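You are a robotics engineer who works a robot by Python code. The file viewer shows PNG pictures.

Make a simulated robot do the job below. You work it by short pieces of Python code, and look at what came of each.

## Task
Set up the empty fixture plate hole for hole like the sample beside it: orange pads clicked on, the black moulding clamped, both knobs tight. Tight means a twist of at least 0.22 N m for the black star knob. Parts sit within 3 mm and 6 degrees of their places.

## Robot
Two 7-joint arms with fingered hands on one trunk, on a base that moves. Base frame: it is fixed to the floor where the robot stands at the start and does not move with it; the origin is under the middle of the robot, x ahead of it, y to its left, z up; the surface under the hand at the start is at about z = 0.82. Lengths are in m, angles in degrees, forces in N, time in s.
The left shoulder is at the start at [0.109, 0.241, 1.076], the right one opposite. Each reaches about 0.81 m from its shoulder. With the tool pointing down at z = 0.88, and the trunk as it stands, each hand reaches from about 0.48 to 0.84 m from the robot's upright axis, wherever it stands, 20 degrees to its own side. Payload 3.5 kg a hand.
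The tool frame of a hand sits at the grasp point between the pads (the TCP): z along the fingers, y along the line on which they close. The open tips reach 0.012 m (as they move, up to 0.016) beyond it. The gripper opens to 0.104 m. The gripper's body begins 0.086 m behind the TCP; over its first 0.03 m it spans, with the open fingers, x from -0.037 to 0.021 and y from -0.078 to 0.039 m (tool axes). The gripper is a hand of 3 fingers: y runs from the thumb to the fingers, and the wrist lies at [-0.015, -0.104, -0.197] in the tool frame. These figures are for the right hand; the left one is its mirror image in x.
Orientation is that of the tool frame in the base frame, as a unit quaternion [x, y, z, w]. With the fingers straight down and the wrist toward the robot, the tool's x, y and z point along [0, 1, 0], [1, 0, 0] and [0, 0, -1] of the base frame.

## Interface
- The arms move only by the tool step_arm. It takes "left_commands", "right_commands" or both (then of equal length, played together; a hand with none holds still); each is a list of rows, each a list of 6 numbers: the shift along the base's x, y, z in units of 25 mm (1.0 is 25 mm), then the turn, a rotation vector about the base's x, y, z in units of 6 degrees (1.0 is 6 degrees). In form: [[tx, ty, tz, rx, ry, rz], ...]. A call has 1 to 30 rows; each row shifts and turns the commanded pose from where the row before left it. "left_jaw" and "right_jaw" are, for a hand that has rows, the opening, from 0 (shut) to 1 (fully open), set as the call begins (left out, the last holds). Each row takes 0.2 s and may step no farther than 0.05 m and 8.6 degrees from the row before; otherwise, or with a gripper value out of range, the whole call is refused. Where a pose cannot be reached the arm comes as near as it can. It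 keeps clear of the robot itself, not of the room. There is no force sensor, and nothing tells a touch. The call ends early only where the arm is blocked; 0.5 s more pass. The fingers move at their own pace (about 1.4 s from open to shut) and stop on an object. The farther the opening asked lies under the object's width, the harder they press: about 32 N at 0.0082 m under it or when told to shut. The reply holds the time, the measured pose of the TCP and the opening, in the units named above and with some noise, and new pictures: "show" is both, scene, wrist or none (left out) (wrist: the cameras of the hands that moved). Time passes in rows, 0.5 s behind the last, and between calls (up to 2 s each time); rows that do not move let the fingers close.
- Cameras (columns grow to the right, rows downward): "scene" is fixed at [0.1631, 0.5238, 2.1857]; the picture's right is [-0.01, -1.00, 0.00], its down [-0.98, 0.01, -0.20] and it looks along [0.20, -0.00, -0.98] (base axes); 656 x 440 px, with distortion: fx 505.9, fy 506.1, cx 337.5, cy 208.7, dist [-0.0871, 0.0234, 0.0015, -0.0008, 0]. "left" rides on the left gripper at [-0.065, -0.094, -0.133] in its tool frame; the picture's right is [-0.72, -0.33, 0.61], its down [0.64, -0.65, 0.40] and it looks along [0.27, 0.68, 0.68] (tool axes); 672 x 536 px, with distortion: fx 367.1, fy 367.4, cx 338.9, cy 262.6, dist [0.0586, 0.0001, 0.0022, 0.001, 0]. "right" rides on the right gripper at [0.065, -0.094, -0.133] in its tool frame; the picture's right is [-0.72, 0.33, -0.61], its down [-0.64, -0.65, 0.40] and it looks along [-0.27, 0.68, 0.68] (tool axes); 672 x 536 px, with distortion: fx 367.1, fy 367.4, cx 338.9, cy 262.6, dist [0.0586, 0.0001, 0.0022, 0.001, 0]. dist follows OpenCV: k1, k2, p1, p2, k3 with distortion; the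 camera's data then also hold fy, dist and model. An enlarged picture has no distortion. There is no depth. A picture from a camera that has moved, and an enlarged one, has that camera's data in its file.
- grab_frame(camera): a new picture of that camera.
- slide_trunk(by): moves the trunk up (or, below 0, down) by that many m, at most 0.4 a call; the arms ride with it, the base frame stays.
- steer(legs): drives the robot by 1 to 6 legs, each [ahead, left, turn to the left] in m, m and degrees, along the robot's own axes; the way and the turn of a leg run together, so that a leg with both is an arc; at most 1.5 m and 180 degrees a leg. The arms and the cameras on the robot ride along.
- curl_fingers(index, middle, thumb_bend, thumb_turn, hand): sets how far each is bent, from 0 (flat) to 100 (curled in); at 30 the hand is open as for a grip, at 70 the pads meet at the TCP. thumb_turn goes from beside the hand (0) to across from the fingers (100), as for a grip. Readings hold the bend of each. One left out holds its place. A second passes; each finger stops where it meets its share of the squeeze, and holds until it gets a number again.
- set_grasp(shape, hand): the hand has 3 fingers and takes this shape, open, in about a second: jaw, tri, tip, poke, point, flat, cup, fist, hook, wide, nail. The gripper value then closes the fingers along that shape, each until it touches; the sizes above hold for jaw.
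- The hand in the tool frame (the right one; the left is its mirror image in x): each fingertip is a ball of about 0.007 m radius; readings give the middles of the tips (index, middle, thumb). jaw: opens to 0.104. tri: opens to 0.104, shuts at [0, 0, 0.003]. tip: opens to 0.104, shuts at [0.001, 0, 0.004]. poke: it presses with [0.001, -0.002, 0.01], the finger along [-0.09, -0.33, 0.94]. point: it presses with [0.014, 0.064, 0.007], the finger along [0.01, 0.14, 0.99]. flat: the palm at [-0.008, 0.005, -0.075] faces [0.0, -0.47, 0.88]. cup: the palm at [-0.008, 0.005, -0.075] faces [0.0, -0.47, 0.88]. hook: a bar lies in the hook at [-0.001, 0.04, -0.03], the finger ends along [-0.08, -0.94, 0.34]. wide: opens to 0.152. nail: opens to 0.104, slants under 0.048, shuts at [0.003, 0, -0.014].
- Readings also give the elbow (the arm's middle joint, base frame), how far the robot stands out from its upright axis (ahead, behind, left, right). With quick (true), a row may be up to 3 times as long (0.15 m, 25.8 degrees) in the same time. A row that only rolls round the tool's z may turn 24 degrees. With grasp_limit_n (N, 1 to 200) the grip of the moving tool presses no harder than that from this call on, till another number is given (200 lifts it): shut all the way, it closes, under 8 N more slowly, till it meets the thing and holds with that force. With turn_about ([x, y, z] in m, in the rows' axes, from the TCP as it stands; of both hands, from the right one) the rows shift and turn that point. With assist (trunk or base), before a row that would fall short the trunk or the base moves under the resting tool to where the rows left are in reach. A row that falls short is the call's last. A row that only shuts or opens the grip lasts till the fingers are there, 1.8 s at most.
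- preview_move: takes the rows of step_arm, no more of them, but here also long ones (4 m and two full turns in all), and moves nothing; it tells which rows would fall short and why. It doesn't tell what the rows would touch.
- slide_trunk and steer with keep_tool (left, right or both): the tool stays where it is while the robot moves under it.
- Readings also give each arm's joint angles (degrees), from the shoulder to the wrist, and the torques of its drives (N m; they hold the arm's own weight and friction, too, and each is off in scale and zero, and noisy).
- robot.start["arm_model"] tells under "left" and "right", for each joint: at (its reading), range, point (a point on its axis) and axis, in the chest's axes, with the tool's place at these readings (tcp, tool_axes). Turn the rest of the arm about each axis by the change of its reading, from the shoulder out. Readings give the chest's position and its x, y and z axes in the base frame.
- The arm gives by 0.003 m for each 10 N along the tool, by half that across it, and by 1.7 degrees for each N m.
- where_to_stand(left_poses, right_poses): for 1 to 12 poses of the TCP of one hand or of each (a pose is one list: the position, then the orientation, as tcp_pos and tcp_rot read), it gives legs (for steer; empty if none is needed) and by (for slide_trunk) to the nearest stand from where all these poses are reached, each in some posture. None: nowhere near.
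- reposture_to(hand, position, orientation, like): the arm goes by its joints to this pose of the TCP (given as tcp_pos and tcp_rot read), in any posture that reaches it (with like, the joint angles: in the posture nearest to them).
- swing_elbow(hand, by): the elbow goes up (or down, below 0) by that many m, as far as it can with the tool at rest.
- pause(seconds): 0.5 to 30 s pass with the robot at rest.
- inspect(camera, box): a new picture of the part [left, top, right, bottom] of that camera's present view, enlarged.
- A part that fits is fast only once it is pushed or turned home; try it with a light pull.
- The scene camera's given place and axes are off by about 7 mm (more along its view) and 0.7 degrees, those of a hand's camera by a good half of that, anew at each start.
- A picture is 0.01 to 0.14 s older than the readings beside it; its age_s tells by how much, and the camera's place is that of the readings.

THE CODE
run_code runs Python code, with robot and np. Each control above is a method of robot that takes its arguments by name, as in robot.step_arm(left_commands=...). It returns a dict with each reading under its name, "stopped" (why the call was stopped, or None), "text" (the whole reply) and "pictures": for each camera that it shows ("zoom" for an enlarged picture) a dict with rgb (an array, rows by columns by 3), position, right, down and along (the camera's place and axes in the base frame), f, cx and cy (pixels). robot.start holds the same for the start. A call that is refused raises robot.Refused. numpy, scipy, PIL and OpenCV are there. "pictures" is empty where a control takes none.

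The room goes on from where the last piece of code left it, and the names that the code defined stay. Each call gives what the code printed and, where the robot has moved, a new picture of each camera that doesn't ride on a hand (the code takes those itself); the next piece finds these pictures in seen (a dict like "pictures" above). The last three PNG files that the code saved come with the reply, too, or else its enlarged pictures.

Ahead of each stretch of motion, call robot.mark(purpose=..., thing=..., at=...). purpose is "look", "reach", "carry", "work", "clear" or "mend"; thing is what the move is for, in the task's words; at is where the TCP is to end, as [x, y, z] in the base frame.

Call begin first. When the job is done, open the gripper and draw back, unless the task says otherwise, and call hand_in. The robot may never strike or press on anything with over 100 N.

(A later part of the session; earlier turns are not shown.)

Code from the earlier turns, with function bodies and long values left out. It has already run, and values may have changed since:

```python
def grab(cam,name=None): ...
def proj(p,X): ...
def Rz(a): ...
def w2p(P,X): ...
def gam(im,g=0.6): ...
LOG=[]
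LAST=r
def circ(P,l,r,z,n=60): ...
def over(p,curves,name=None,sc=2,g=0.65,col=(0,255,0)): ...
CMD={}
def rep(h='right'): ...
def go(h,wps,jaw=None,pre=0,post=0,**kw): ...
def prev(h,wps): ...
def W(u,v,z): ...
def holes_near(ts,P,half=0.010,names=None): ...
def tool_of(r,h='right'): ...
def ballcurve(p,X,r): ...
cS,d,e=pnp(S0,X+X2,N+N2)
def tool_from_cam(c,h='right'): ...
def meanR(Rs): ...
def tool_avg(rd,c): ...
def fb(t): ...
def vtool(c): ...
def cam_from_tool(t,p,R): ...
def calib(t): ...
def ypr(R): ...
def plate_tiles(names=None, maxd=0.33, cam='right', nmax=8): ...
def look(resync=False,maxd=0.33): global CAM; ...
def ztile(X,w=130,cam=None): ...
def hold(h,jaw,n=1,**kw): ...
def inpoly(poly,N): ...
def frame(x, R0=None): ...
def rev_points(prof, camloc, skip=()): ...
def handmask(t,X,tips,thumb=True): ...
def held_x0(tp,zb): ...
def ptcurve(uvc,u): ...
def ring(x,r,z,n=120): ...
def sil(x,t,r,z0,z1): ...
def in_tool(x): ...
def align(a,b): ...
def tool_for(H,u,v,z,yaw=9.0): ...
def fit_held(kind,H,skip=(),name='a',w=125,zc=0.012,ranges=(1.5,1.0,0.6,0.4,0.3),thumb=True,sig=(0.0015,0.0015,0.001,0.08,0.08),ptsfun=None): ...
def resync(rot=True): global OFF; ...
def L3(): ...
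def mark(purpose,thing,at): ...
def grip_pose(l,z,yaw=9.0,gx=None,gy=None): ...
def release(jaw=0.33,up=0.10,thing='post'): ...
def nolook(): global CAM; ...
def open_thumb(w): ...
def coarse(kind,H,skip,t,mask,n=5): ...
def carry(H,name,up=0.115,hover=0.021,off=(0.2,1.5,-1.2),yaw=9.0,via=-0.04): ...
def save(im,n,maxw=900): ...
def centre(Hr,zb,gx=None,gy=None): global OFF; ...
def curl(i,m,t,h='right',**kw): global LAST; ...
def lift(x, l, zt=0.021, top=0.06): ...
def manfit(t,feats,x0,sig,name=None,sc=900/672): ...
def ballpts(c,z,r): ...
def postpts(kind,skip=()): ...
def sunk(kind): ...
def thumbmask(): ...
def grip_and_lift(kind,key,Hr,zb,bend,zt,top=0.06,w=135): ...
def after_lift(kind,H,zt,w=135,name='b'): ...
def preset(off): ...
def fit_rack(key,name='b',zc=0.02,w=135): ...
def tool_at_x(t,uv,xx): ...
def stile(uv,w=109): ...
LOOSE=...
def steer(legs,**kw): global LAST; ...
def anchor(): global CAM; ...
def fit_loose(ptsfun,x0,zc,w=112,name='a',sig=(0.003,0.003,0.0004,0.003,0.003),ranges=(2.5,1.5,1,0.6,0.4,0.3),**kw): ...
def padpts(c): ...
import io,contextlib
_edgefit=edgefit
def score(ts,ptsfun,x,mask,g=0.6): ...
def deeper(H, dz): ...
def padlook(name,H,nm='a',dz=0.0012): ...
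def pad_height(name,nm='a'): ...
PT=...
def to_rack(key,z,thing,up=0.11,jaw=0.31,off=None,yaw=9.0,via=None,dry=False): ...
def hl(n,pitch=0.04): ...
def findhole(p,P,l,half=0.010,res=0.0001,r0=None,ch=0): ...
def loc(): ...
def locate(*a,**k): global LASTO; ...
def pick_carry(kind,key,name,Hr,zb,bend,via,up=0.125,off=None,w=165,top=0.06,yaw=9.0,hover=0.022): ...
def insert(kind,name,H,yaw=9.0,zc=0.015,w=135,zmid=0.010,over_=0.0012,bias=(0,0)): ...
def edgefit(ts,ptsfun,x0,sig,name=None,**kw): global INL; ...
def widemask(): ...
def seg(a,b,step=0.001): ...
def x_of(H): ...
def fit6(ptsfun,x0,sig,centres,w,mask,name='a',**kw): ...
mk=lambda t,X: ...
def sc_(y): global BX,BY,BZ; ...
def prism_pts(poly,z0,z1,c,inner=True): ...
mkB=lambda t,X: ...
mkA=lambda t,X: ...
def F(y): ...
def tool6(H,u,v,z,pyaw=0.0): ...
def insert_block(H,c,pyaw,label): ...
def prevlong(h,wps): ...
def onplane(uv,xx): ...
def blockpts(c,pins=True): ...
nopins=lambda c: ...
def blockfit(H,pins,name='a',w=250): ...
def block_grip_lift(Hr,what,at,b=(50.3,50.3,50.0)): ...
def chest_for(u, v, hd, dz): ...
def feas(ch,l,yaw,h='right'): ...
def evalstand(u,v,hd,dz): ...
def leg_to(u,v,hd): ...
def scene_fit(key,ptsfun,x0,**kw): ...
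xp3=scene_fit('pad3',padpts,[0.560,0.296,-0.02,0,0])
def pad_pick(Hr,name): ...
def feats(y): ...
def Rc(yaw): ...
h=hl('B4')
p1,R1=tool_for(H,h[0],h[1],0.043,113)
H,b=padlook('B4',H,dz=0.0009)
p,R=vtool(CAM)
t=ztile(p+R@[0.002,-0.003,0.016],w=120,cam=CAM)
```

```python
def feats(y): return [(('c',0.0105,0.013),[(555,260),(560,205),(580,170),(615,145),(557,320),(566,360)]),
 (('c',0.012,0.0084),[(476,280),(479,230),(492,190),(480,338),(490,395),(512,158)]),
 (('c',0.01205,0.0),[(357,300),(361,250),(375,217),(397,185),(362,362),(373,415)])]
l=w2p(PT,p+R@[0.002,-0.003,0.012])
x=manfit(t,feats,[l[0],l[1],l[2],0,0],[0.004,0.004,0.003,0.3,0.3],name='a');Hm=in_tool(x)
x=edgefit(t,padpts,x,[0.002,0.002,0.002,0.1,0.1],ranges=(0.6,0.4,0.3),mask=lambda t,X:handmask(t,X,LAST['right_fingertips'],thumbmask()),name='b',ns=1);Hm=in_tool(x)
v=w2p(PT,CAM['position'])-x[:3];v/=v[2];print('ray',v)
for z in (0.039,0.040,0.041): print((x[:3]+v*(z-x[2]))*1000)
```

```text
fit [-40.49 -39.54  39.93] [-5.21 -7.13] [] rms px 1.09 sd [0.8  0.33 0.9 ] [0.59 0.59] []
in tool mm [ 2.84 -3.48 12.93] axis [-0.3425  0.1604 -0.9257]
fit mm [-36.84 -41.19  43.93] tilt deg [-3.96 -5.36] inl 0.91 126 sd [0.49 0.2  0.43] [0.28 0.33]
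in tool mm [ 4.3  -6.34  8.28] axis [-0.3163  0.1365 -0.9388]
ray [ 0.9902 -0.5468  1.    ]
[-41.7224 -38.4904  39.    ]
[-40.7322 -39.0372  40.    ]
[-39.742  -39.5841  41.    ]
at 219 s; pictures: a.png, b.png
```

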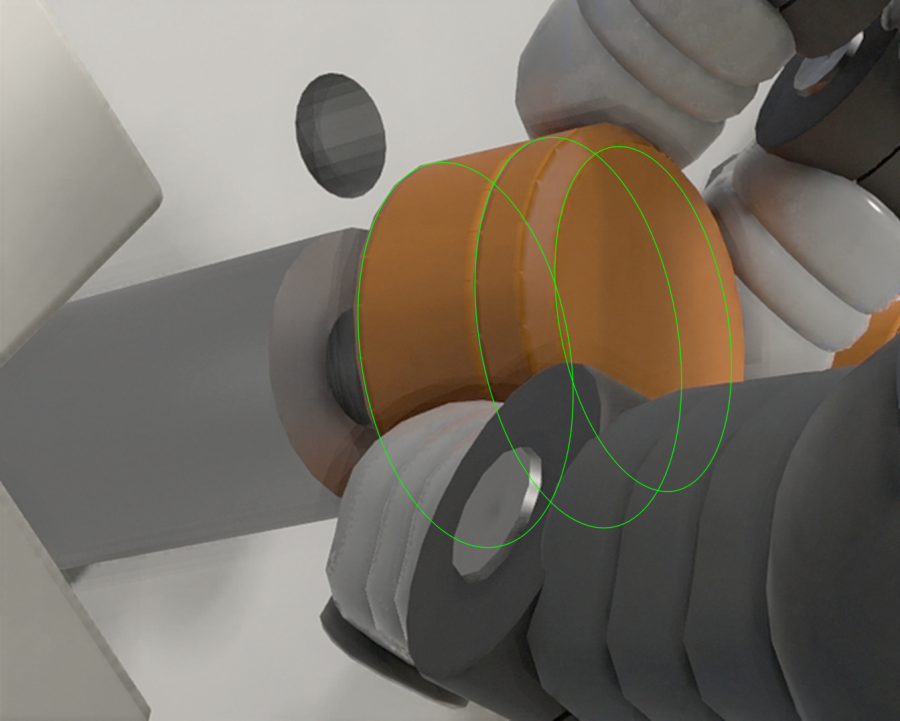

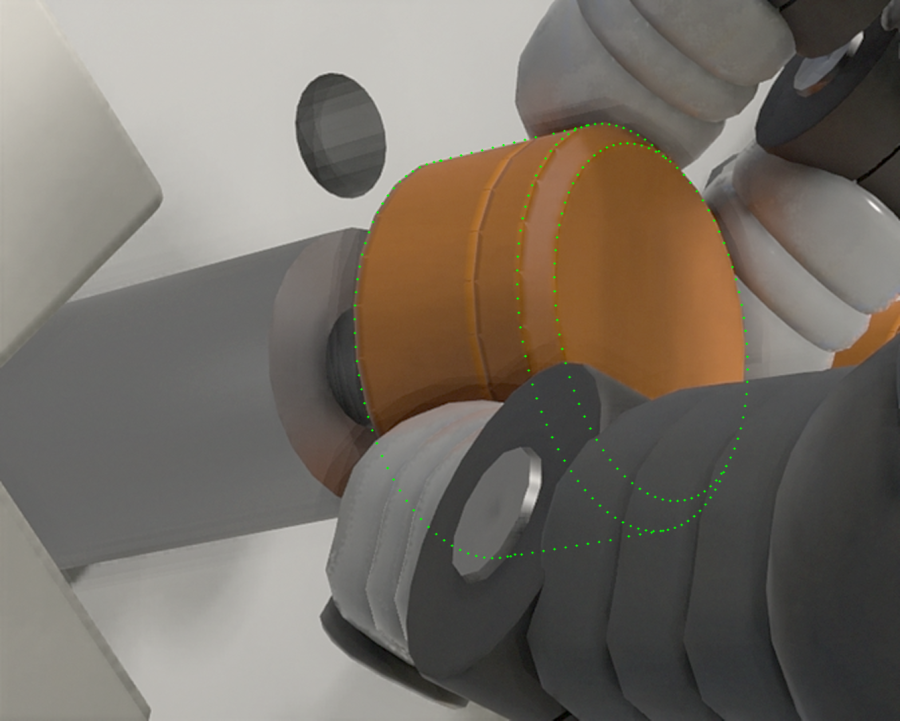

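```python
pl=grab('left');u=proj(pl,W(-0.04,-0.04,0.04));print(u,w2p(PT,pl['position']),pl['along'])
save(gam(pl['rgb'],0.7),'a')
us=proj(cS,W(-0.04,-0.04,0.04));ts=stile(us,w=60);over(ts,[circ(PT,h,0.009,0),circ(PT,h,0.012,0.053)],'b')
```

```text
[967.6451 113.4861] [-0.195  -0.4569  0.612 ] [ 0.1628  0.7189 -0.6758]
at 219 s; pictures: a.png, b.png
```

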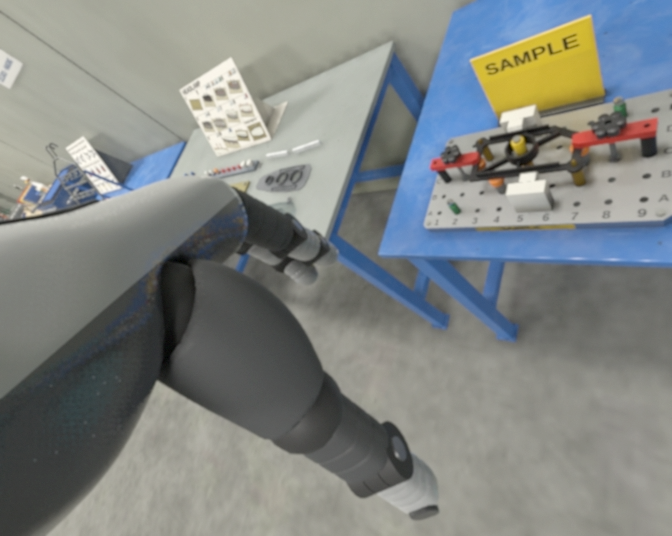

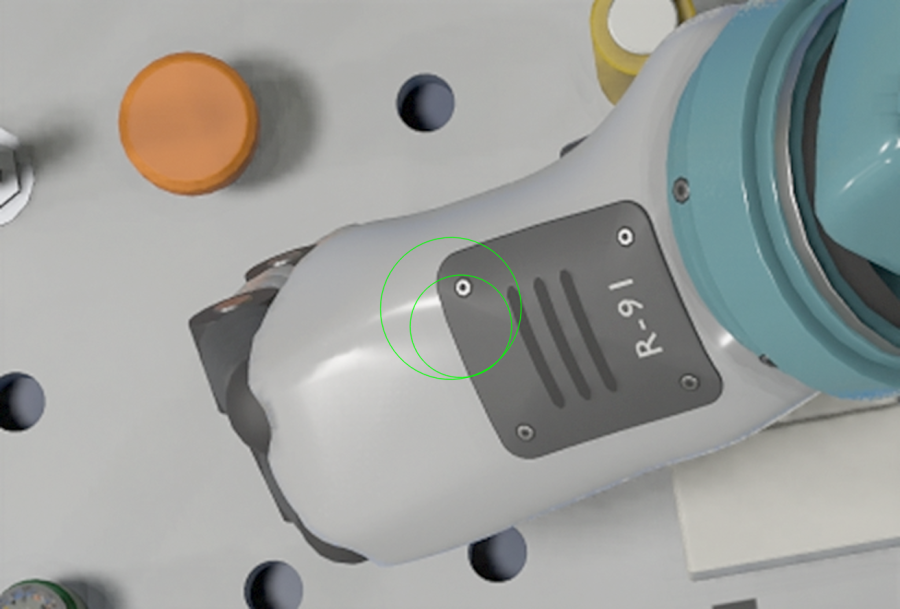

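```python
mark('mend','orange pad caught on the rim of the pin in B4',CMD['right'][0]+Rz(PT[3])@[0.0014,-0.0013,0.002])
p0=CMD['right'][0]
go('right',[(p0+[0,0,0.0028],None,0.003),(p0+Rz(PT[3])@[0.0014,-0.0013,0.0028],None,0.001)])
def padlook2(name,H,nm='a',dz=0.0016):
    look();p,R=vtool(CAM);x0=x_of(H)[:5];t=ztile(p+R@(H[0]+[0,0,0.002]),w=125,cam=CAM)
    mk=lambda t,X:handmask(t,X,LAST['right_fingertips'],thumbmask())
    best=None
    for d in ([0,0],[0.08,0],[-0.08,0],[0,0.08],[0,-0.08]):
      for dzz in (0,0.002):
        xi=x0.copy();xi[3:5]+=d;xi[2]+=dzz
        with contextlib.redirect_stdout(io.StringIO()):
            try: xi=_edgefit(t,padpts,xi,[0.002,0.002,0.002,0.1,0.1],ranges=(1.5,1,0.6,0.4,0.3),mask=mk)
            except Exception: continue
        s=score(t,padpts,xi,mk)
        if best is None or s>best[0]: best=(s,xi)
    x=_edgefit(t,padpts,best[1],[0.002,0.002,0.002,0.1,0.1],ranges=(0.4,0.3),mask=mk);H=deeper(in_tool(x),dz)
    b=w2p(PT,p+R@H[0]);v=w2p(PT,CAM['position'])-x[:3];v/=v[2];e=x[:3]-hl(name);s=-(e[:2]@v[:2])/(v[:2]@v[:2])
    print('pad base',np.round(b*1000,2),'| nearest to axis on the ray',np.round((x[:3]+s*v)*1000,2),LAST['right_bend'])
    over(t,[circ(PT,hl(name),0.009,0.032),ring(x,0.012,0),ring(x,0.0105,0.013)],nm,g=0.55);return H,b
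H,b=padlook2('B4',Hm)
```

```text
t 220.0 tcp(plate) mm [-42.1 -41.3  53.2] read-cmd mm [0.6 1.5 0.5] deg [ 0.15  0.23 -0.08] w 0.0187
   tips [[0.0058, 0.014, 0.0041], [-0.0107, 0.0086, 0.0087], [0.0026, -0.0189, 0.0034]] q [84.8, 34.1, -106.9, 117.4, 30.5, -49.3, 45.8] tq [10.49, 0.41, 5.87, 1.61, -0.35, 0.39, -0.07] chestz 1.2294
5 holes d [-0.35  0.25 -0.02] [-0.001 -0.117 -0.056] e mm 0.006 r 5.222
visual tcp(plate) mm [-40.19 -41.79  52.98] ypr [113.36  -3.49 -13.27] vis-cmd(plate) mm [0.48 0.4  0.33]
fit mm [-35.42 -41.88  41.52] tilt deg [-1.55 -3.41] inl 0.78 129 sd [0.5  0.21 0.44] [0.27 0.38]
in tool mm [ 3.8  -5.3  10.57] axis [-0.2677  0.1115 -0.957 ]
pad base [-36.79 -41.12  40.2 ] | nearest to axis on the ray [-39.72 -39.5   37.11] [64.0, 64.0, 64.0, 100.0]
at 220 s; pictures: scene, a.png
```

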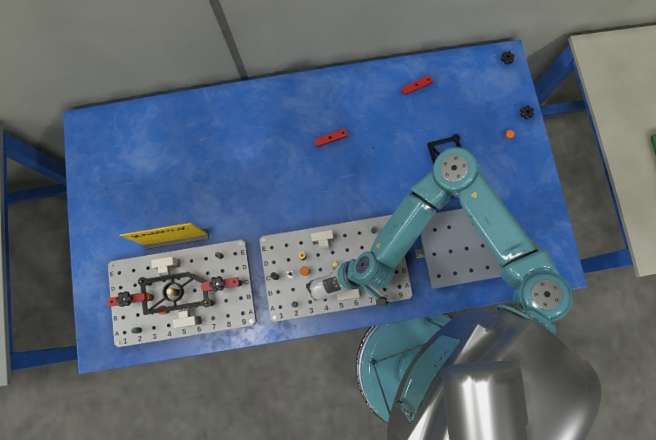

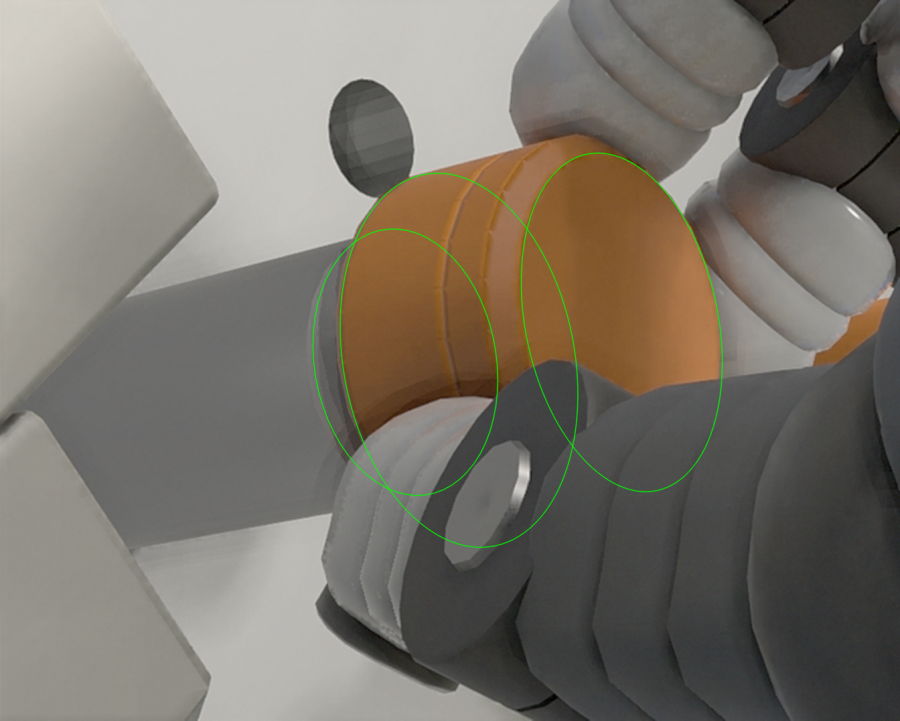

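```python
mark('work','press the orange pad on until it clicks in B4',CMD['right'][0]+[0,0,-0.009])
go('right',[(CMD['right'][0]+Rz(PT[3])@[-0.0008,0.0002,-0.0045],None,0.003)])
H,b=padlook2('B4',H)
```

```text
t 220.6 tcp(plate) mm [-42.1 -40.9  49. ] read-cmd mm [1.  0.8 0.8] deg [0.25 0.24 0.05] w 0.0187
   tips [[0.0058, 0.014, 0.0041], [-0.0107, 0.0086, 0.0087], [0.0026, -0.0189, 0.0034]] q [84.3, 34.0, -107.0, 116.7, 30.1, -48.7, 45.7] tq [10.86, 0.84, 5.47, 1.36, -0.38, 0.3, -0.13] chestz 1.2295
4 holes d [ 0.58 -0.63  0.41] [-0.108 -0.035 -0.017] e mm 0.008 r 5.231
visual tcp(plate) mm [-40.86 -40.89  49.02] ypr [113.37  -3.49 -13.21] vis-cmd(plate) mm [0.61 1.1  0.87]
fit mm [-36.27 -41.    37.35] tilt deg [-1.84 -3.34] inl 0.84 129 sd [0.48 0.2  0.41] [0.25 0.35]
in tool mm [ 3.81 -5.12 10.8 ] axis [-0.2713  0.1091 -0.9563]
pad base [-37.65 -40.24  36.03] | nearest to axis on the ray [-39.55 -39.19  33.99] [64.0, 64.0, 64.0, 100.0]
at 221 s; pictures: scene, a.png
```

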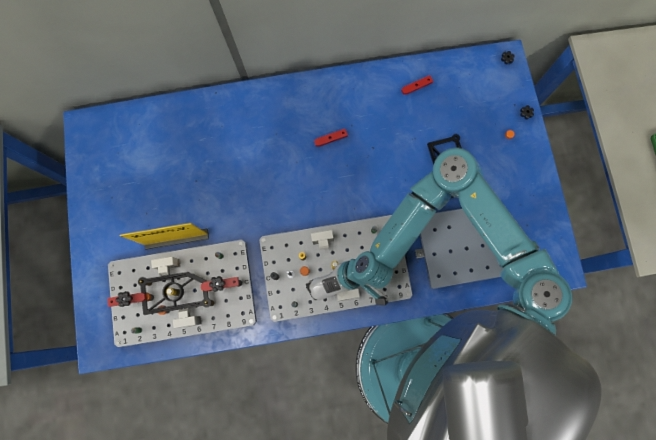

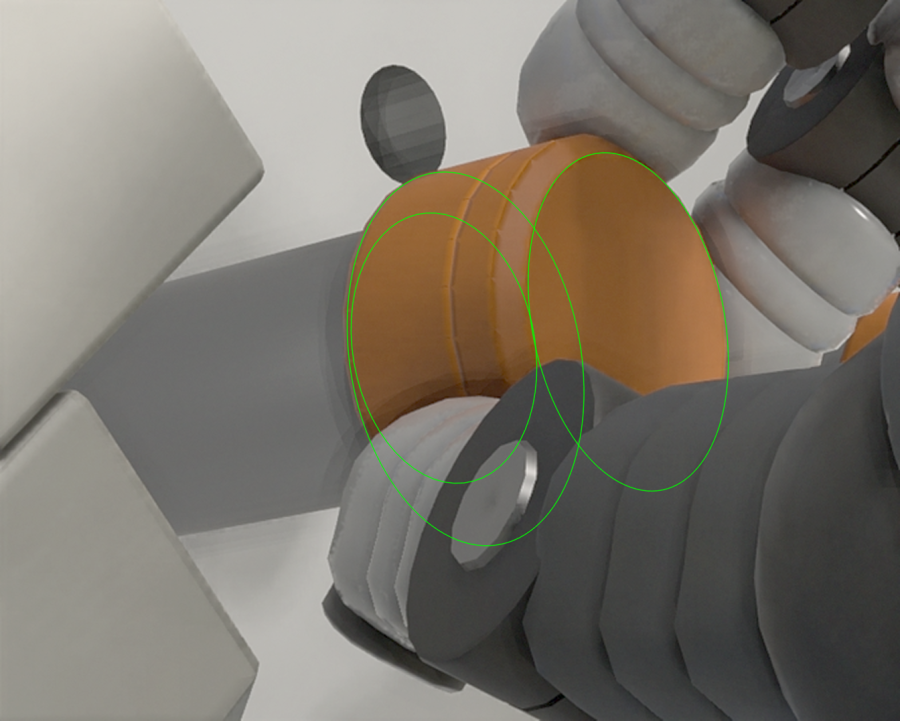

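```python
go('right',[(CMD['right'][0]+Rz(PT[3])@[-0.0008,-0.0002,-0.006],None,0.003)])
H,b=padlook2('B4',H)
```

```text
t 221.5 tcp(plate) mm [-44.  -41.1  46.3] read-cmd mm [0.8 1.8 4.1] deg [0.49 0.18 0.07] w 0.0186
   tips [[0.0058, 0.014, 0.0041], [-0.0111, 0.0083, 0.0096], [0.0026, -0.0189, 0.0034]] q [84.3, 33.4, -108.1, 115.8, 28.9, -47.9, 46.8] tq [9.33, 0.4, 4.35, 1.33, -0.06, 0.06, 0.0] chestz 1.2311
3 holes d [ 0.3  -0.74  0.28] [-0.122 -0.042  0.018] e mm 0.003 r 5.238
visual tcp(plate) mm [-42.26 -41.44  45.59] ypr [113.42  -3.65 -13.35] vis-cmd(plate) mm [0.02 0.75 3.43]
fit mm [-42.74 -39.03  31.4 ] tilt deg [5.91 5.85] inl 0.74 149 sd [0.55 0.24 0.44] [0.29 0.4 ]
in tool mm [ 0.89 -1.03 14.34] axis [-0.1076 -0.0098 -0.9941]
pad base [-44.14 -38.27  30.08] | nearest to axis on the ray [-40.23 -40.41  33.9 ] [64.0, 64.0, 64.0, 100.0]
at 221 s; pictures: scene, a.png
```

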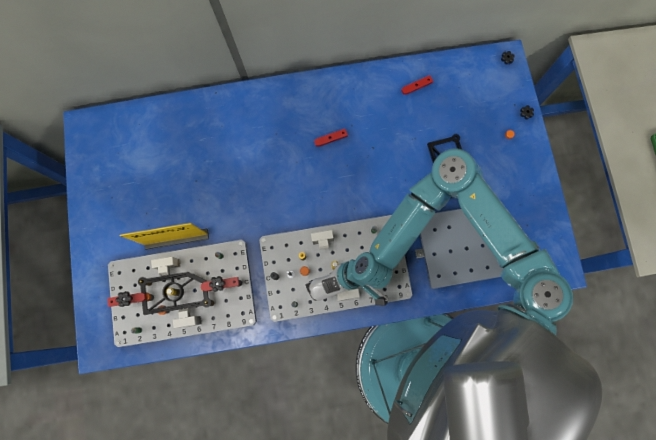

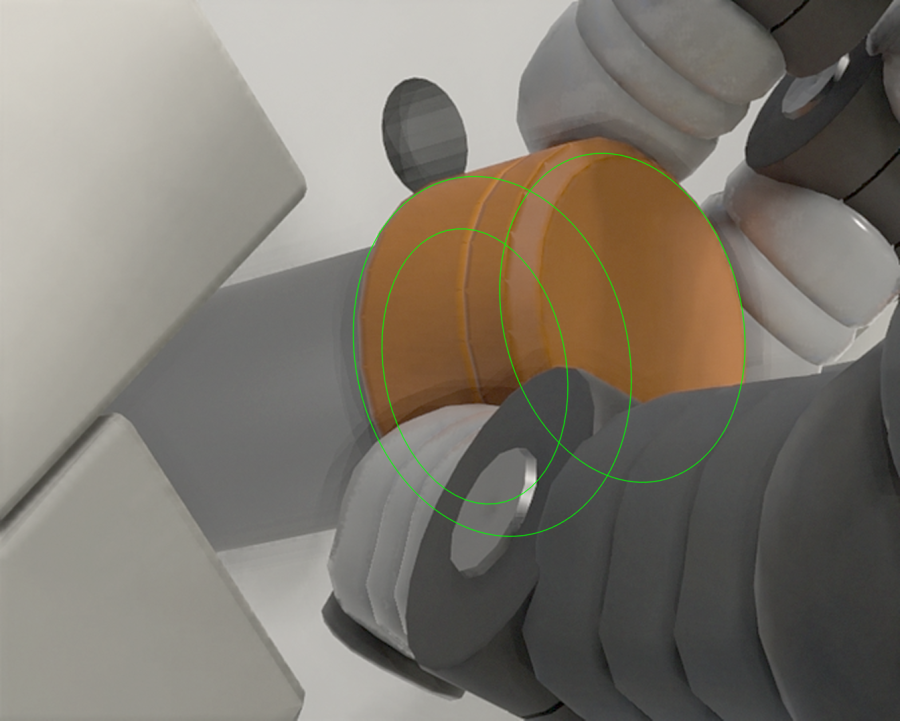

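```python
mark('work','try the orange pad in B4 with a light pull',CMD['right'][0]+[0,0,0.0085])
pseat=CMD['right'][0].copy()
go('right',[(CMD['right'][0]+Rz(PT[3])@[0.0003,0.0004,0.0085],None,0.003)])
look();t=ztile(W(-0.04,-0.04,0.024),w=170,cam=CAM)
over(t,[circ(PT,h,0.009,0),circ(PT,h,0.009,0.032),circ(PT,h,0.012,0.0324),circ(PT,h,0.012,0.0324+0.005)],'a',g=0.55)
```

```text
t 222.3 tcp(plate) mm [-43.3 -40.7  52.4] read-cmd mm [0.8 1.5 1.7] deg [0.25 0.24 0.05] w 0.0188
   tips [[0.0058, 0.014, 0.0041], [-0.0111, 0.0083, 0.0096], [0.0026, -0.0189, 0.0034]] q [85.1, 33.7, -107.9, 116.5, 30.1, -48.3, 46.4] tq [11.67, 0.39, 5.92, 1.48, -0.29, 0.3, -0.06] chestz 1.231
5 holes d [ 1.24 -0.13 -0.69] [-0.03  -0.085 -0.108] e mm 0.006 r 5.221
visual tcp(plate) mm [-41.83 -40.7   50.96] ypr [113.38  -3.51 -13.27] vis-cmd(plate) mm [0.14 1.09 0.3 ]
at 222 s; pictures: scene, a.png
```

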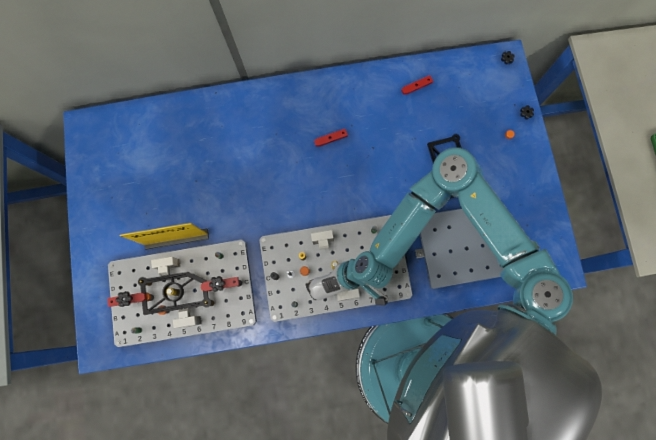

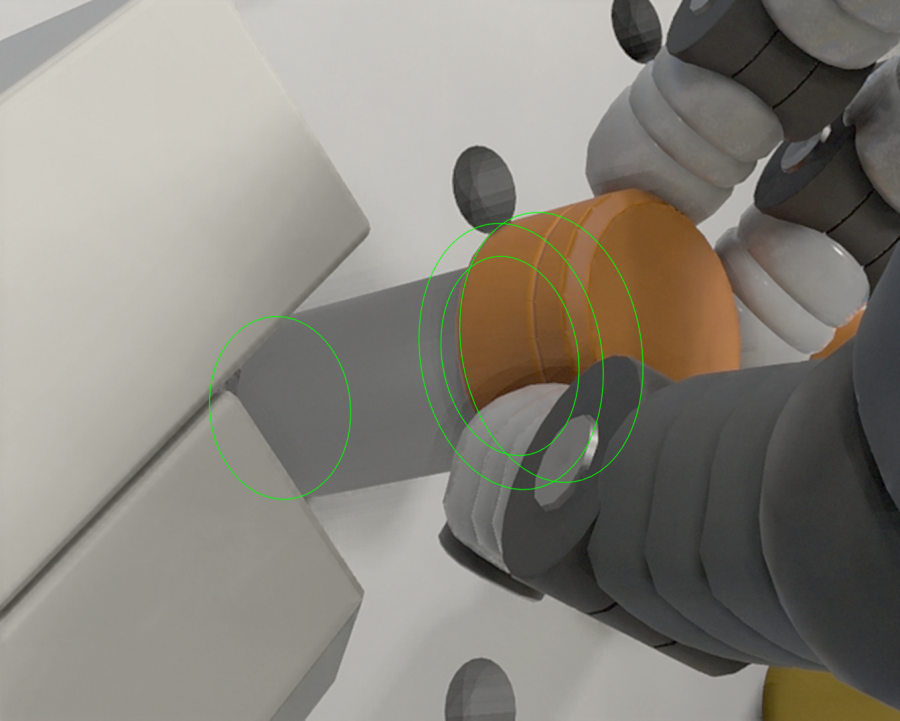

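```python
mark('work','set the post with its pad back home in B4',CMD['right'][0]+[0,0,-0.0068])
go('right',[(CMD['right'][0]+Rz(PT[3])@[0,-0.0002,-0.0068],None,0.004)])
release(0.36,thing='orange pad in B4');rep()
l=L3();go('right',[(W(l[0],l[1],0.075),None,0.015)],quiet=True)
look();x=pad_height('B4')
print(xp3,LOOSE)
```

```text
t 223.0 tcp(plate) mm [-43.2 -39.3  46.3] read-cmd mm [2.4 1.6 2.4] deg [ 0.37  0.27 -0.05] w 0.0184
   tips [[0.0058, 0.014, 0.0041], [-0.0111, 0.0083, 0.0096], [0.0026, -0.0189, 0.0034]] q [84.1, 33.5, -107.9, 115.8, 29.1, -47.9, 46.5] tq [9.93, 0.37, 4.59, 0.89, -0.13, 0.02, -0.02] chestz 1.2311
t 223.7 tcp(plate) mm [-43.2 -40.3  43.6] read-cmd mm [ 1.4  1.5 -0.3] deg [ 0.15  0.23 -0.08] w 0.008
   tips [[0.005, 0.0157, 0.0047], [-0.0108, 0.0101, 0.0089], [0.0014, -0.0204, 0.0031]] q [84.0, 33.5, -108.0, 115.6, 29.0, -47.9, 46.5] tq [10.7, 0.22, 5.23, 1.24, -0.4, 0.41, -0.03] chestz 1.2309
6 holes d [ 1.08 -0.    0.84] [-0.004 -0.116  0.083] e mm 0.005 r 5.217
visual tcp(plate) mm [-42.43 -41.93  75.43] ypr [113.33  -3.51 -13.3 ] vis-cmd(plate) mm [-0.46  0.07  0.43]
6 holes d [ 1.08 -0.01  0.83] [-0.002 -0.118  0.083] e mm 0.006 r 5.217
visual tcp(plate) mm [-42.43 -41.93  75.43] ypr [113.33  -3.52 -13.3 ] vis-cmd(plate) mm [-0.46  0.06  0.43]
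fit mm [-40.24 -39.5   -0.4 ] tilt deg [ 0.04 -0.06] inl 1.0 94 sd [0.18 0.1  0.3 ] [0.13 0.16]
fit mm [-40.21 -39.57  32.56] tilt deg [0.11 0.28] inl 0.86 235 sd [0.07 0.04 0.08] [0.12 0.12]
[ 0.5601  0.2929 -0.0201 -0.001   0.0012] {'pad1': (316, 209), 'pad2': (423, 108), 'pad3': (510, 133), 'knob1': (507, 58), 'knob2': (527, 112), 'strap1': (331, 137), 'strap2': (417, 85), 'mould': (450, 167)}
at 225 s; pictures: scene, a.png
```

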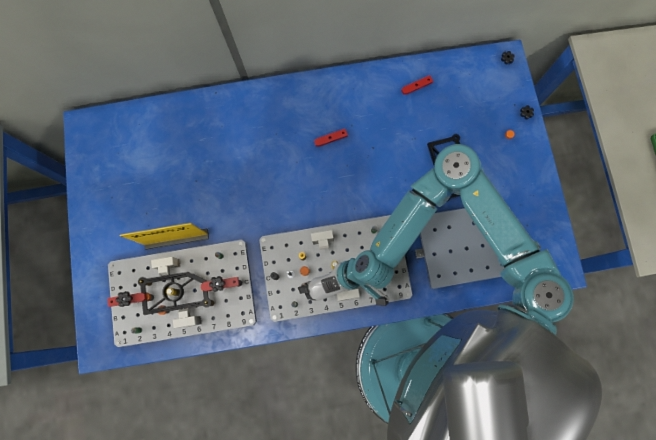

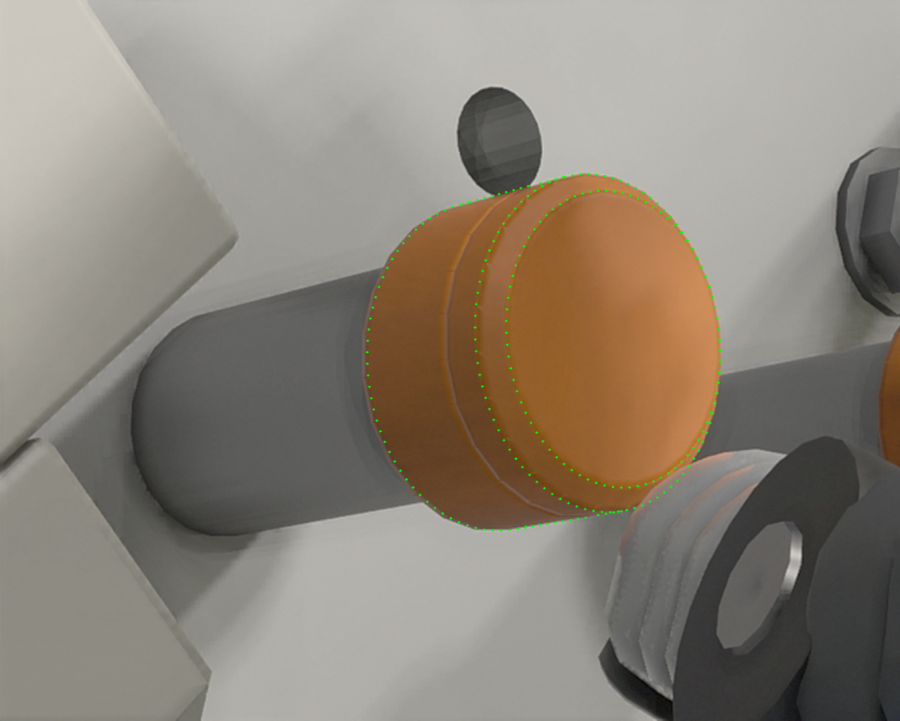

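```python
for e in LOG[-48:]:
    r=e[3];print(r['clock'],np.round(w2p(PT,e[1])*1000,1),np.round((r['right_tcp_pos']-e[1])*1000,1),r['right_gripper_width'],r.get('right_bend'),np.round(np.array(r['right_fingertips'])*1000).astype(int).tolist())
```

```text
150.0 [-78.1  39.   47.5] [-0.6  1.   1.9] 0.0128 [66.0, 70.0, 67.0, 100.0] [[4, 13, 4], [-11, 9, 2], [-1, -14, 4]]
150.8 [-76.9  38.8  47.6] [-1.7  0.7 -0.9] 0.0124 [66.0, 67.0, 67.0, 100.0] [[6, 12, 5], [-11, 9, 5], [-1, -15, 3]]
151.5 [-80.9  39.1  47.1] [0.3 0.6 0.9] 0.0123 [66.0, 67.0, 67.0, 100.0] [[5, 11, 4], [-11, 10, 4], [0, -15, 4]]
152.7 [-80.5  39.4  39.1] [0.3 1.1 1.1] 0.0123 [66.0, 67.0, 67.0, 100.0] [[5, 11, 4], [-11, 10, 4], [0, -15, 4]]
153.8 [-80.5  39.3  29.3] [-0.5  1.1  2.1] 0.0132 [65.0, 67.0, 66.0, 100.0] [[6, 13, 4], [-11, 10, 4], [0, -16, 3]]
155.1 [-80.5  39.3  29.3] [-0.6  1.2 -0.6] 0.0289 [57.0, 58.0, 59.0, 100.0] [[6, 23, 4], [-11, 23, 4], [0, -24, 3]]
159.2 [405.3 -10.3  29. ] [0.5 1.9 0.3] 0.0291 [57.0, 58.0, 59.0, 100.0] [[6, 23, 4], [-11, 23, 4], [0, -24, 3]]
159.6 [405.3  -8.8  28.5] [ 0.   0.9 -0.4] 0.0291 [57.0, 58.0, 59.0, 100.0] [[6, 23, 4], [-11, 23, 4], [0, -24, 3]]
160.8 [405.3  -8.8  28.5] [0.2 0.8 0.6] 0.0123 [66.0, 68.0, 65.0, 100.0] [[7, 14, 4], [-11, 10, 4], [0, -14, 2]]
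162.5 [405.7  -9.6  98.5] [-0.2 -0.5  0.7] 0.0119 [66.0, 68.0, 66.0, 100.0] [[7, 14, 4], [-11, 10, 4], [-1, -13, 3]]
165.7 [ 81.1 -40.7  52.2] [ 1.6 -0.6  1.3] 0.0115 [66.0, 67.0, 66.0, 100.0] [[7, 14, 4], [-11, 10, 4], [-1, -13, 3]]
166.5 [ 81.2 -41.2  48.5] [1.6 0.6 0.2] 0.0115 [66.0, 67.0, 66.0, 100.0] [[7, 14, 4], [-11, 10, 4], [-1, -13, 3]]
167.6 [ 80.4 -41.2  38.8] [0.3 3.2 1.4] 0.0114 [66.0, 67.0, 66.0, 100.0] [[7, 14, 4], [-11, 10, 4], [-1, -13, 3]]
168.4 [ 80.9 -41.2  28.3] [-0.3  1.8  2. ] 0.0114 [66.0, 67.0, 66.0, 100.0] [[7, 14, 4], [-11, 10, 4], [-1, -13, 3]]
169.1 [ 80.9 -41.2  28.3] [0.9 2.7 1.1] 0.0143 [65.0, 66.0, 64.0, 100.0] [[6, 14, 4], [-11, 12, 4], [0, -16, 3]]
170.5 [ 90.9 -41.2 105. ] [-2.3  2.   1.5] 0.0319 [58.0, 58.0, 58.0, 100.0] [[6, 23, 4], [-12, 23, 4], [0, -24, 3]]
172.8 [305.   52.5  48. ] [2.5 0.9 0.6] 0.0722 [42.0, 42.0, 42.0, 99.0] [[6, 43, 4], [-11, 43, 4], [0, -43, 3]]
174.1 [305.   52.5  48. ] [2.2 0.7 0.4] 0.0532 [50.0, 49.0, 50.0, 99.0] [[6, 33, 4], [-11, 34, 4], [2, -36, 3]]
175.6 [304.9  52.4  98. ] [-0.3  2.8  1. ] 0.0536 [48.0, 48.0, 55.0, 100.0] [[6, 35, 3], [-12, 35, 5], [0, -33, 4]]
178.8 [ 21.7 -83.6  77. ] [1.6 1.9 0.9] 0.0535 [48.0, 48.0, 56.0, 100.0] [[6, 35, 3], [-13, 35, 5], [0, -33, 4]]
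179.5 [ 22.  -84.1  73.1] [ 1.2  1.2 -0.1] 0.0535 [48.0, 48.0, 56.0, 100.0] [[6, 35, 3], [-13, 35, 5], [0, -33, 4]]
180.6 [ 22.1 -84.2  64.8] [0.2 0.4 0.9] 0.0535 [48.0, 48.0, 56.0, 100.0] [[6, 35, 3], [-13, 35, 5], [0, -33, 4]]
181.7 [ 22.4 -84.2  52.6] [1.6 2.  1.5] 0.0535 [48.0, 48.0, 56.0, 100.0] [[6, 35, 3], [-13, 35, 5], [0, -33, 4]]
182.3 [ 22.4 -84.2  52.6] [ 0.3  1.3 -0. ] 0.0589 [47.0, 47.0, 55.0, 100.0] [[6, 36, 4], [-12, 37, 5], [0, -34, 4]]
188.3 [415.   57.5  48.5] [1.3 3.4 2.7] 0.0728 [42.0, 42.0, 42.0, 99.0] [[6, 44, 4], [-10, 44, 4], [0, -44, 3]]
188.9 [417.7  57.6  46.7] [-0.8  3.9  3.1] 0.0728 [42.0, 42.0, 42.0, 99.0] [[6, 44, 4], [-10, 44, 4], [0, -44, 3]]
190.2 [417.7  57.6  46.7] [-0.8  4.1  3.1] 0.0524 [50.0, 50.0, 50.0, 99.0] [[6, 33, 4], [-11, 33, 4], [2, -34, 3]]
191.6 [417.6  57.1  96.7] [0.2 1.9 1.8] 0.0522 [51.0, 51.0, 50.0, 99.0] [[6, 32, 4], [-10, 34, 3], [1, -35, 2]]
197.3 [-21.3  79.1  72.9] [ 0.4 -1.2 -0.8] 0.0522 [51.0, 51.0, 50.0, 99.0] [[6, 32, 4], [-10, 34, 3], [1, -35, 2]]
198.0 [-21.2  79.   69.2] [0.5 2.  0.7] 0.0522 [51.0, 51.0, 50.0, 99.0] [[6, 32, 4], [-10, 34, 3], [1, -35, 2]]
199.3 [-20.9  78.6  60.9] [1.6 2.4 1.1] 0.0522 [51.0, 51.0, 50.0, 99.0] [[6, 32, 4], [-10, 34, 3], [1, -35, 2]]
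200.6 [-20.9  78.4  48.7] [0.8 2.5 1.6] 0.0522 [51.0, 51.0, 50.0, 99.0] [[6, 32, 2], [-12, 33, 3], [1, -35, 2]]
201.2 [-20.9  78.4  48.7] [0.9 2.7 1.4] 0.0547 [50.0, 50.0, 50.0, 99.0] [[6, 34, 3], [-11, 34, 4], [0, -37, 2]]
202.8 [ 29.1  78.4 140. ] [2.7 2.1 0.8] 0.0706 [43.0, 42.0, 43.0, 99.0] [[6, 44, 3], [-11, 44, 4], [1, -45, 3]]
209.2 [327.9 409.9  12. ] [-0.1  2.6  0.7] 0.0369 [56.0, 56.0, 56.0, 100.0] [[7, 25, 4], [-11, 25, 4], [0, -27, 4]]
210.3 [327.  411.2  -7.5] [-1.2  1.3  1.1] 0.0372 [56.0, 56.0, 56.0, 100.0] [[7, 25, 4], [-11, 25, 4], [0, -27, 4]]
211.6 [327.  411.2  -7.5] [0.3 1.9 3.3] 0.0188 [65.0, 65.0, 64.0, 100.0] [[6, 15, 3], [-11, 11, 7], [3, -19, 3]]
212.8 [327.  411.2  42.5] [ 1.3  0.4 -0.2] 0.0189 [64.0, 63.0, 64.0, 100.0] [[5, 14, 5], [-11, 9, 9], [3, -19, 3]]
217.2 [-42.6 -41.1  60.7] [-2.1  0.3 -0.1] 0.0188 [64.0, 64.0, 64.0, 100.0] [[5, 14, 5], [-11, 9, 9], [3, -19, 3]]
218.0 [-42.1 -41.2  57.2] [-0.2  1.  -0.9] 0.0188 [64.0, 64.0, 64.0, 100.0] [[5, 14, 5], [-11, 9, 9], [3, -19, 3]]
219.0 [-42.1 -40.9  49.9] [0.6 2.3 3.9] 0.0184 [64.0, 64.0, 64.0, 100.0] [[6, 14, 4], [-11, 9, 9], [3, -19, 3]]
220.0 [-40.7 -42.2  52.7] [0.6 1.5 0.5] 0.0187 [64.0, 64.0, 64.0, 100.0] [[6, 14, 4], [-11, 9, 9], [3, -19, 3]]
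220.6 [-41.5 -42.   48.2] [1.  0.8 0.8] 0.0187 [64.0, 64.0, 64.0, 100.0] [[6, 14, 4], [-11, 9, 9], [3, -19, 3]]
221.5 [-42.3 -42.2  42.2] [0.8 1.8 4.1] 0.0186 [64.0, 64.0, 64.0, 100.0] [[6, 14, 4], [-11, 8, 10], [3, -19, 3]]
222.3 [-42.  -41.8  50.7] [0.8 1.5 1.7] 0.0188 [64.0, 64.0, 64.0, 100.0] [[6, 14, 4], [-11, 8, 10], [3, -19, 3]]
223.0 [-42.  -42.   43.9] [2.4 1.6 2.4] 0.0184 [64.0, 64.0, 64.0, 100.0] [[6, 14, 4], [-11, 8, 10], [3, -19, 3]]
223.7 [-42.  -42.   43.9] [ 1.4  1.5 -0.3] 0.008 [63.0, 63.0, 63.0, 100.0] [[5, 16, 5], [-11, 10, 9], [1, -20, 3]]
224.9 [-42. -42.  75.] [-0.1  0.1  1.2] 0.0371 [55.0, 56.0, 56.0, 100.0] [[6, 26, 4], [-11, 26, 4], [0, -26, 3]]
at 225 s; pictures: none, as the robot has not moved
```

```python
CMD['right']=list(vtool(CAM));l=L3()
pg,Rg=grip_pose(xp3,0.012,45,gx=-0.0005)
mark('reach','third orange pad',grip_pose(xp3,-0.0062,45)[0])
wps=[(W(l[0],l[1],0.108),None,0.03),(W(l[0]+0.05,l[1]+0.03,0.125),105,0.045),(W(0.22,0.10,0.125),80,0.045),(W(xp3[0]-0.03,xp3[1]-0.02,0.07),47,0.045),(pg+[0,0,0.025],Rg,0.03),(pg,Rg,0.015)]
prevlong('right',wps)
```

```text
every row is in reach
right fingertips at the last pose, as now bent (base frame): [[0.679, 0.044, 0.848], [0.691, 0.032, 0.848], [0.646, 0.002, 0.849]]
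at 225 s; pictures: scene
```

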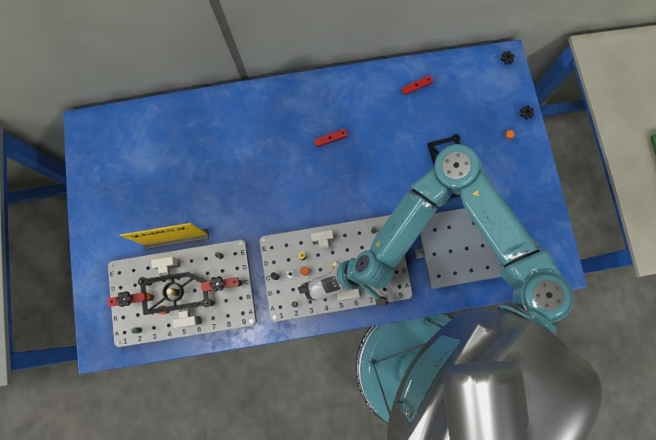

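```python
go('right',wps)
nolook();x=fit_loose(padpts,[xp3[0],xp3[1],-0.02,0,0],0.007,name='a',ranges=(3,2,1.2,0.6,0.4,0.3));Hr=in_tool(x)
```

```text
t 229.5 tcp(plate) mm [558.9 293.2  14.3] read-cmd mm [0.8 1.1 2.3] deg [ 0.08 -0.41  0.08] w 0.0371
   tips [[0.0058, 0.0257, 0.0036], [-0.0109, 0.0259, 0.0043], [-0.0001, -0.0264, 0.0031]] q [114.0, 118.5, -130.0, 77.5, 115.3, -33.6, -46.2] tq [-0.66, -4.2, 5.82, -0.13, 0.4, 0.29, -0.06] chestz 1.228
read tcp(plate) mm [559.47 292.51  13.65] ypr [45.05 -0.14 -0.12] read-cmd(plate) [-0.48  0.28  1.65]
fit mm [558.2  294.52 -19.  ] tilt deg [-0.08 -0.11] inl 0.79 227 sd [0.03 0.16 0.2 ] [0.14 0.14]
in tool mm [-0.09  2.29 32.66] axis [-0.0013  0.0047 -1.    ]
at 229 s; pictures: scene, a.png
```

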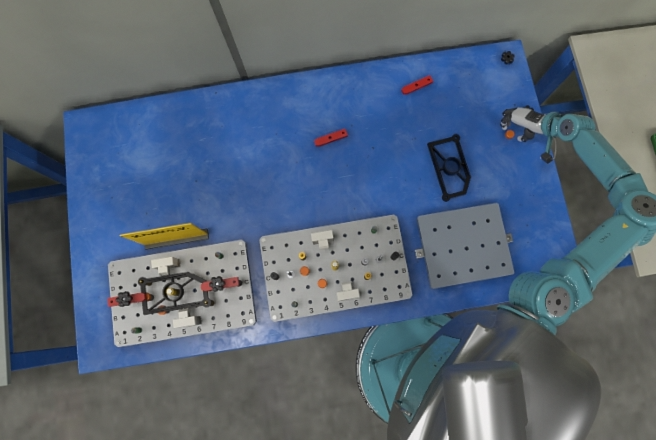

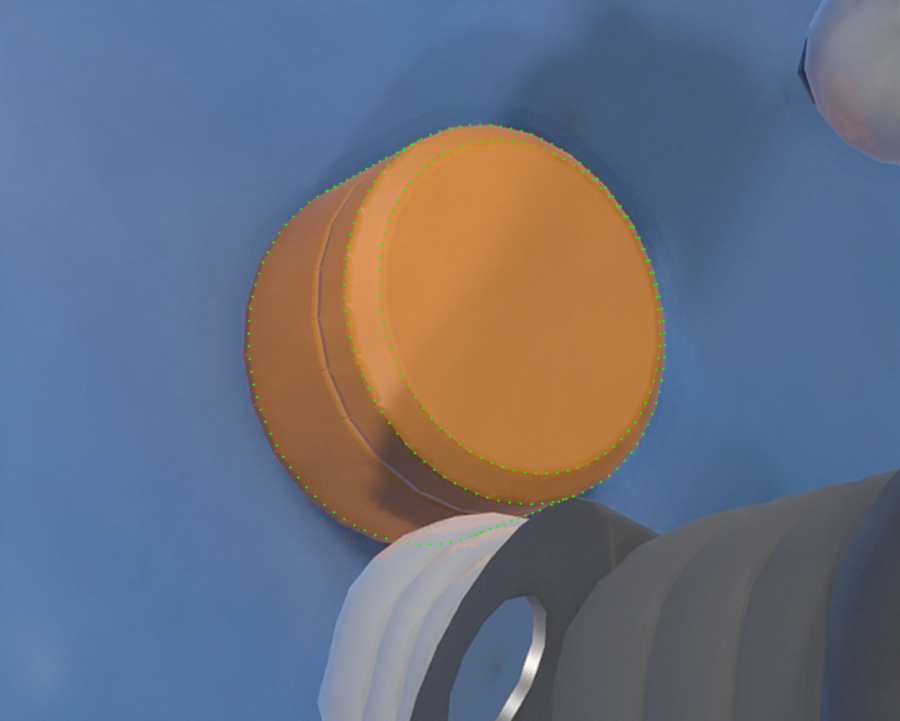

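```python
ST={k:stile(LOOSE[k],w=109) for k in ('mould','strap1','strap2','knob1','knob2')}
Hr=deeper(Hr,0.0007);R=CMD['right'][1];d=R@(Hr[0]-[-0.0005,0.0005,0.0138]);p1=CMD['right'][0]+d
go('right',[(p1+[0,0,0.011],None,0.008),(p1,None,0.006)])
nolook();x=fit_loose(padpts,[x[0],x[1],-0.02,0,0],0.007,name='a',ranges=(3,2,1.2,0.6,0.4,0.3));Hr=deeper(in_tool(x),0.0007);print(Hr[0]*1000)
```

```text
t 230.4 tcp(plate) mm [558.7 296.3  -6.7] read-cmd mm [2.4 0.2 0.9] deg [ 0.12 -0.3   0.08] w 0.0371
   tips [[0.0058, 0.0257, 0.0036], [-0.0109, 0.0259, 0.0043], [-0.0001, -0.0264, 0.0031]] q [119.4, 117.5, -136.4, 74.0, 117.2, -32.4, -49.4] tq [-1.52, -5.86, 5.81, 0.7, 0.27, 0.42, -0.04] chestz 1.228
read tcp(plate) mm [558.99 295.94  -7.4 ] ypr [45.02 -0.11 -0.09] read-cmd(plate) [0.44 1.99 0.16]
fit mm [558.75 294.79 -19.61] tilt deg [-0.09 -0.17] inl 0.83 219 sd [0.03 0.17 0.19] [0.14 0.14]
in tool mm [ 0.88 -0.82 12.21] axis [-0.      0.0049 -1.    ]
[ 0.5602 -0.3379 12.9064]
at 230 s; pictures: scene, a.png
```

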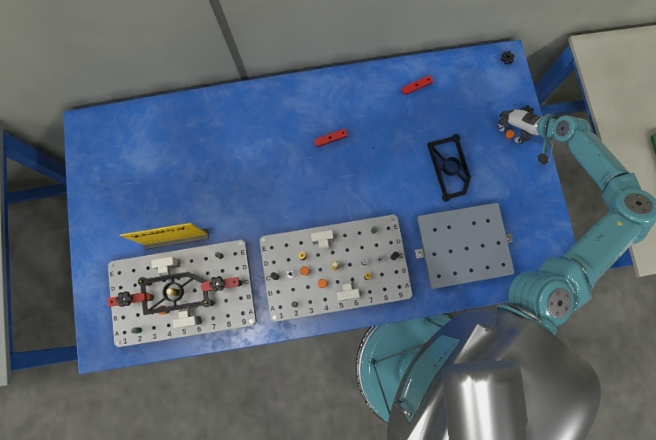

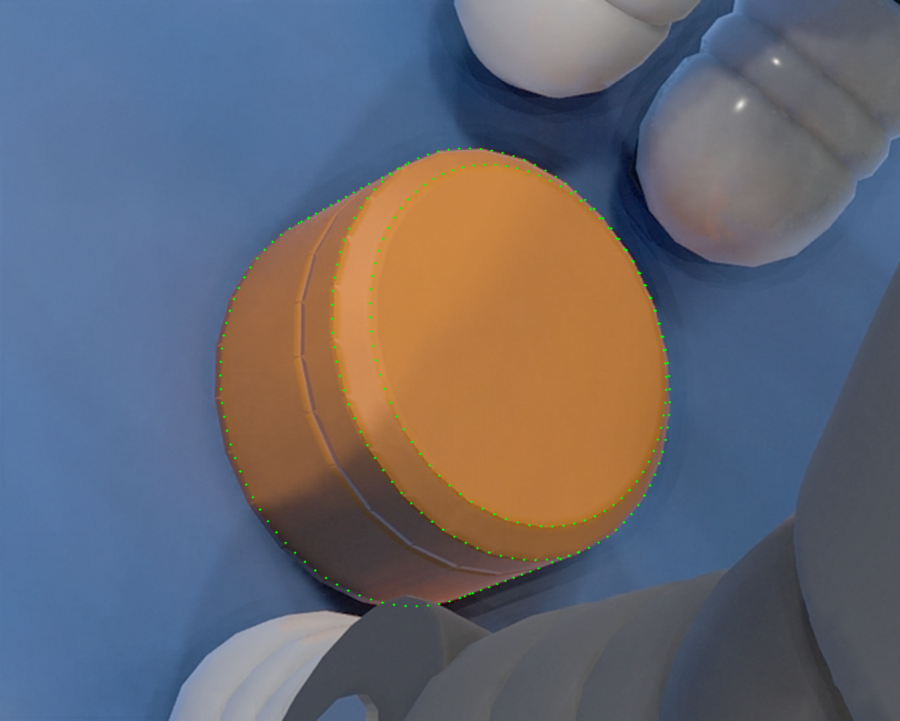

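```python
d=CMD['right'][1]@(Hr[0]-[-0.0005,0.0005,0.0138]);go('right',[(CMD['right'][0]+d,None,0.004)])
nolook();x=fit_loose(padpts,[x[0],x[1],-0.02,0,0],0.007,name=None,ranges=(3,2,1.2,0.6,0.4,0.3));Hr=deeper(in_tool(x),0.0007);print(Hr[0]*1000)
if np.linalg.norm(Hr[0][:2]-[-0.0005,0.0005])<0.0017 and 0.0128<Hr[0][2]<0.0148:
    curl(63.7,65.4,63.8)
    mark('carry','orange pad onto the grey post in C7',W(0.08,0,0.058))
    p0=CMD['right'][0];go('right',[(p0+[0,0,0.012],None,0.008),(p0+[0,0,0.05],None,0.025)])
    nolook();x,t=fit_held('pad',(np.array([0.0,0.0,0.0125]),Hr[1]),zc=0.007,w=112,ranges=(2.5,1.5,1,0.6,0.4,0.3),thumb=thumbmask(),ptsfun=padpts,name='b');H=in_tool(x)
```

```text
t 230.8 tcp(plate) mm [557.5 293.4  -5.3] read-cmd mm [0.6 0.8 1.4] deg [-0.03 -0.36  0.08] w 0.0371
   tips [[0.0058, 0.0257, 0.0036], [-0.0109, 0.0259, 0.0043], [-0.0001, -0.0264, 0.0031]] q [118.7, 117.8, -136.0, 74.8, 116.9, -32.1, -49.0] tq [-0.95, -4.79, 5.48, 0.51, 0.33, 0.41, -0.02] chestz 1.228
read tcp(plate) mm [557.58 293.58  -6.64] ypr [45.05 -0.12 -0.13] read-cmd(plate) [-0.6   0.92  0.02]
fit mm [557.91 294.53 -19.29] tilt deg [-0.06 -0.14] inl 0.84 216 sd [0.03 0.17 0.19] [0.13 0.14]
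in tool mm [-0.79  0.55 12.65] axis [-0.0009  0.0044 -1.    ]
[-1.1245  1.0353 13.3456]
t 232.1 tcp(plate) mm [557.7 293.4  -5.4] read-cmd mm [0.6 0.6 1.3] deg [-0.19 -0.17 -0.03] w 0.0192
   tips [[0.0069, 0.0151, 0.0047], [-0.0099, 0.014, 0.0042], [0.0012, -0.0169, 0.0027]] q [118.8, 117.8, -136.0, 74.7, 116.9, -32.1, -49.0] tq [-0.79, -5.66, 5.4, -0.1, 0.29, 0.36, -0.03] chestz 1.228
   bend [62.0, 65.0, 63.0, 100.0] None
t 233.3 tcp(plate) mm [557.9 295.6  44. ] read-cmd mm [2.8 0.7 0.7] deg [-0.19 -0.17 -0.03] w 0.0194
   tips [[0.0069, 0.0151, 0.0047], [-0.0099, 0.014, 0.0042], [0.0, -0.017, 0.003]] q [108.1, 119.1, -121.9, 80.9, 113.0, -36.2, -41.7] tq [-1.56, -3.25, 5.88, 0.21, 0.3, 0.34, -0.04] chestz 1.228
read tcp(plate) mm [557.96 295.14  43.46] ypr [44.98 -0.04 -0.1 ] read-cmd(plate) [-0.21  2.49  0.13]
fit mm [559.11 294.91  32.56] tilt deg [ 0.75 -4.91] inl 0.87 160 sd [0.08 0.35 0.38] [0.28 0.34]
in tool mm [-0.77 -0.87 10.9 ] axis [ 0.0753  0.0403 -0.9963]
at 233 s; pictures: scene, b.png
```

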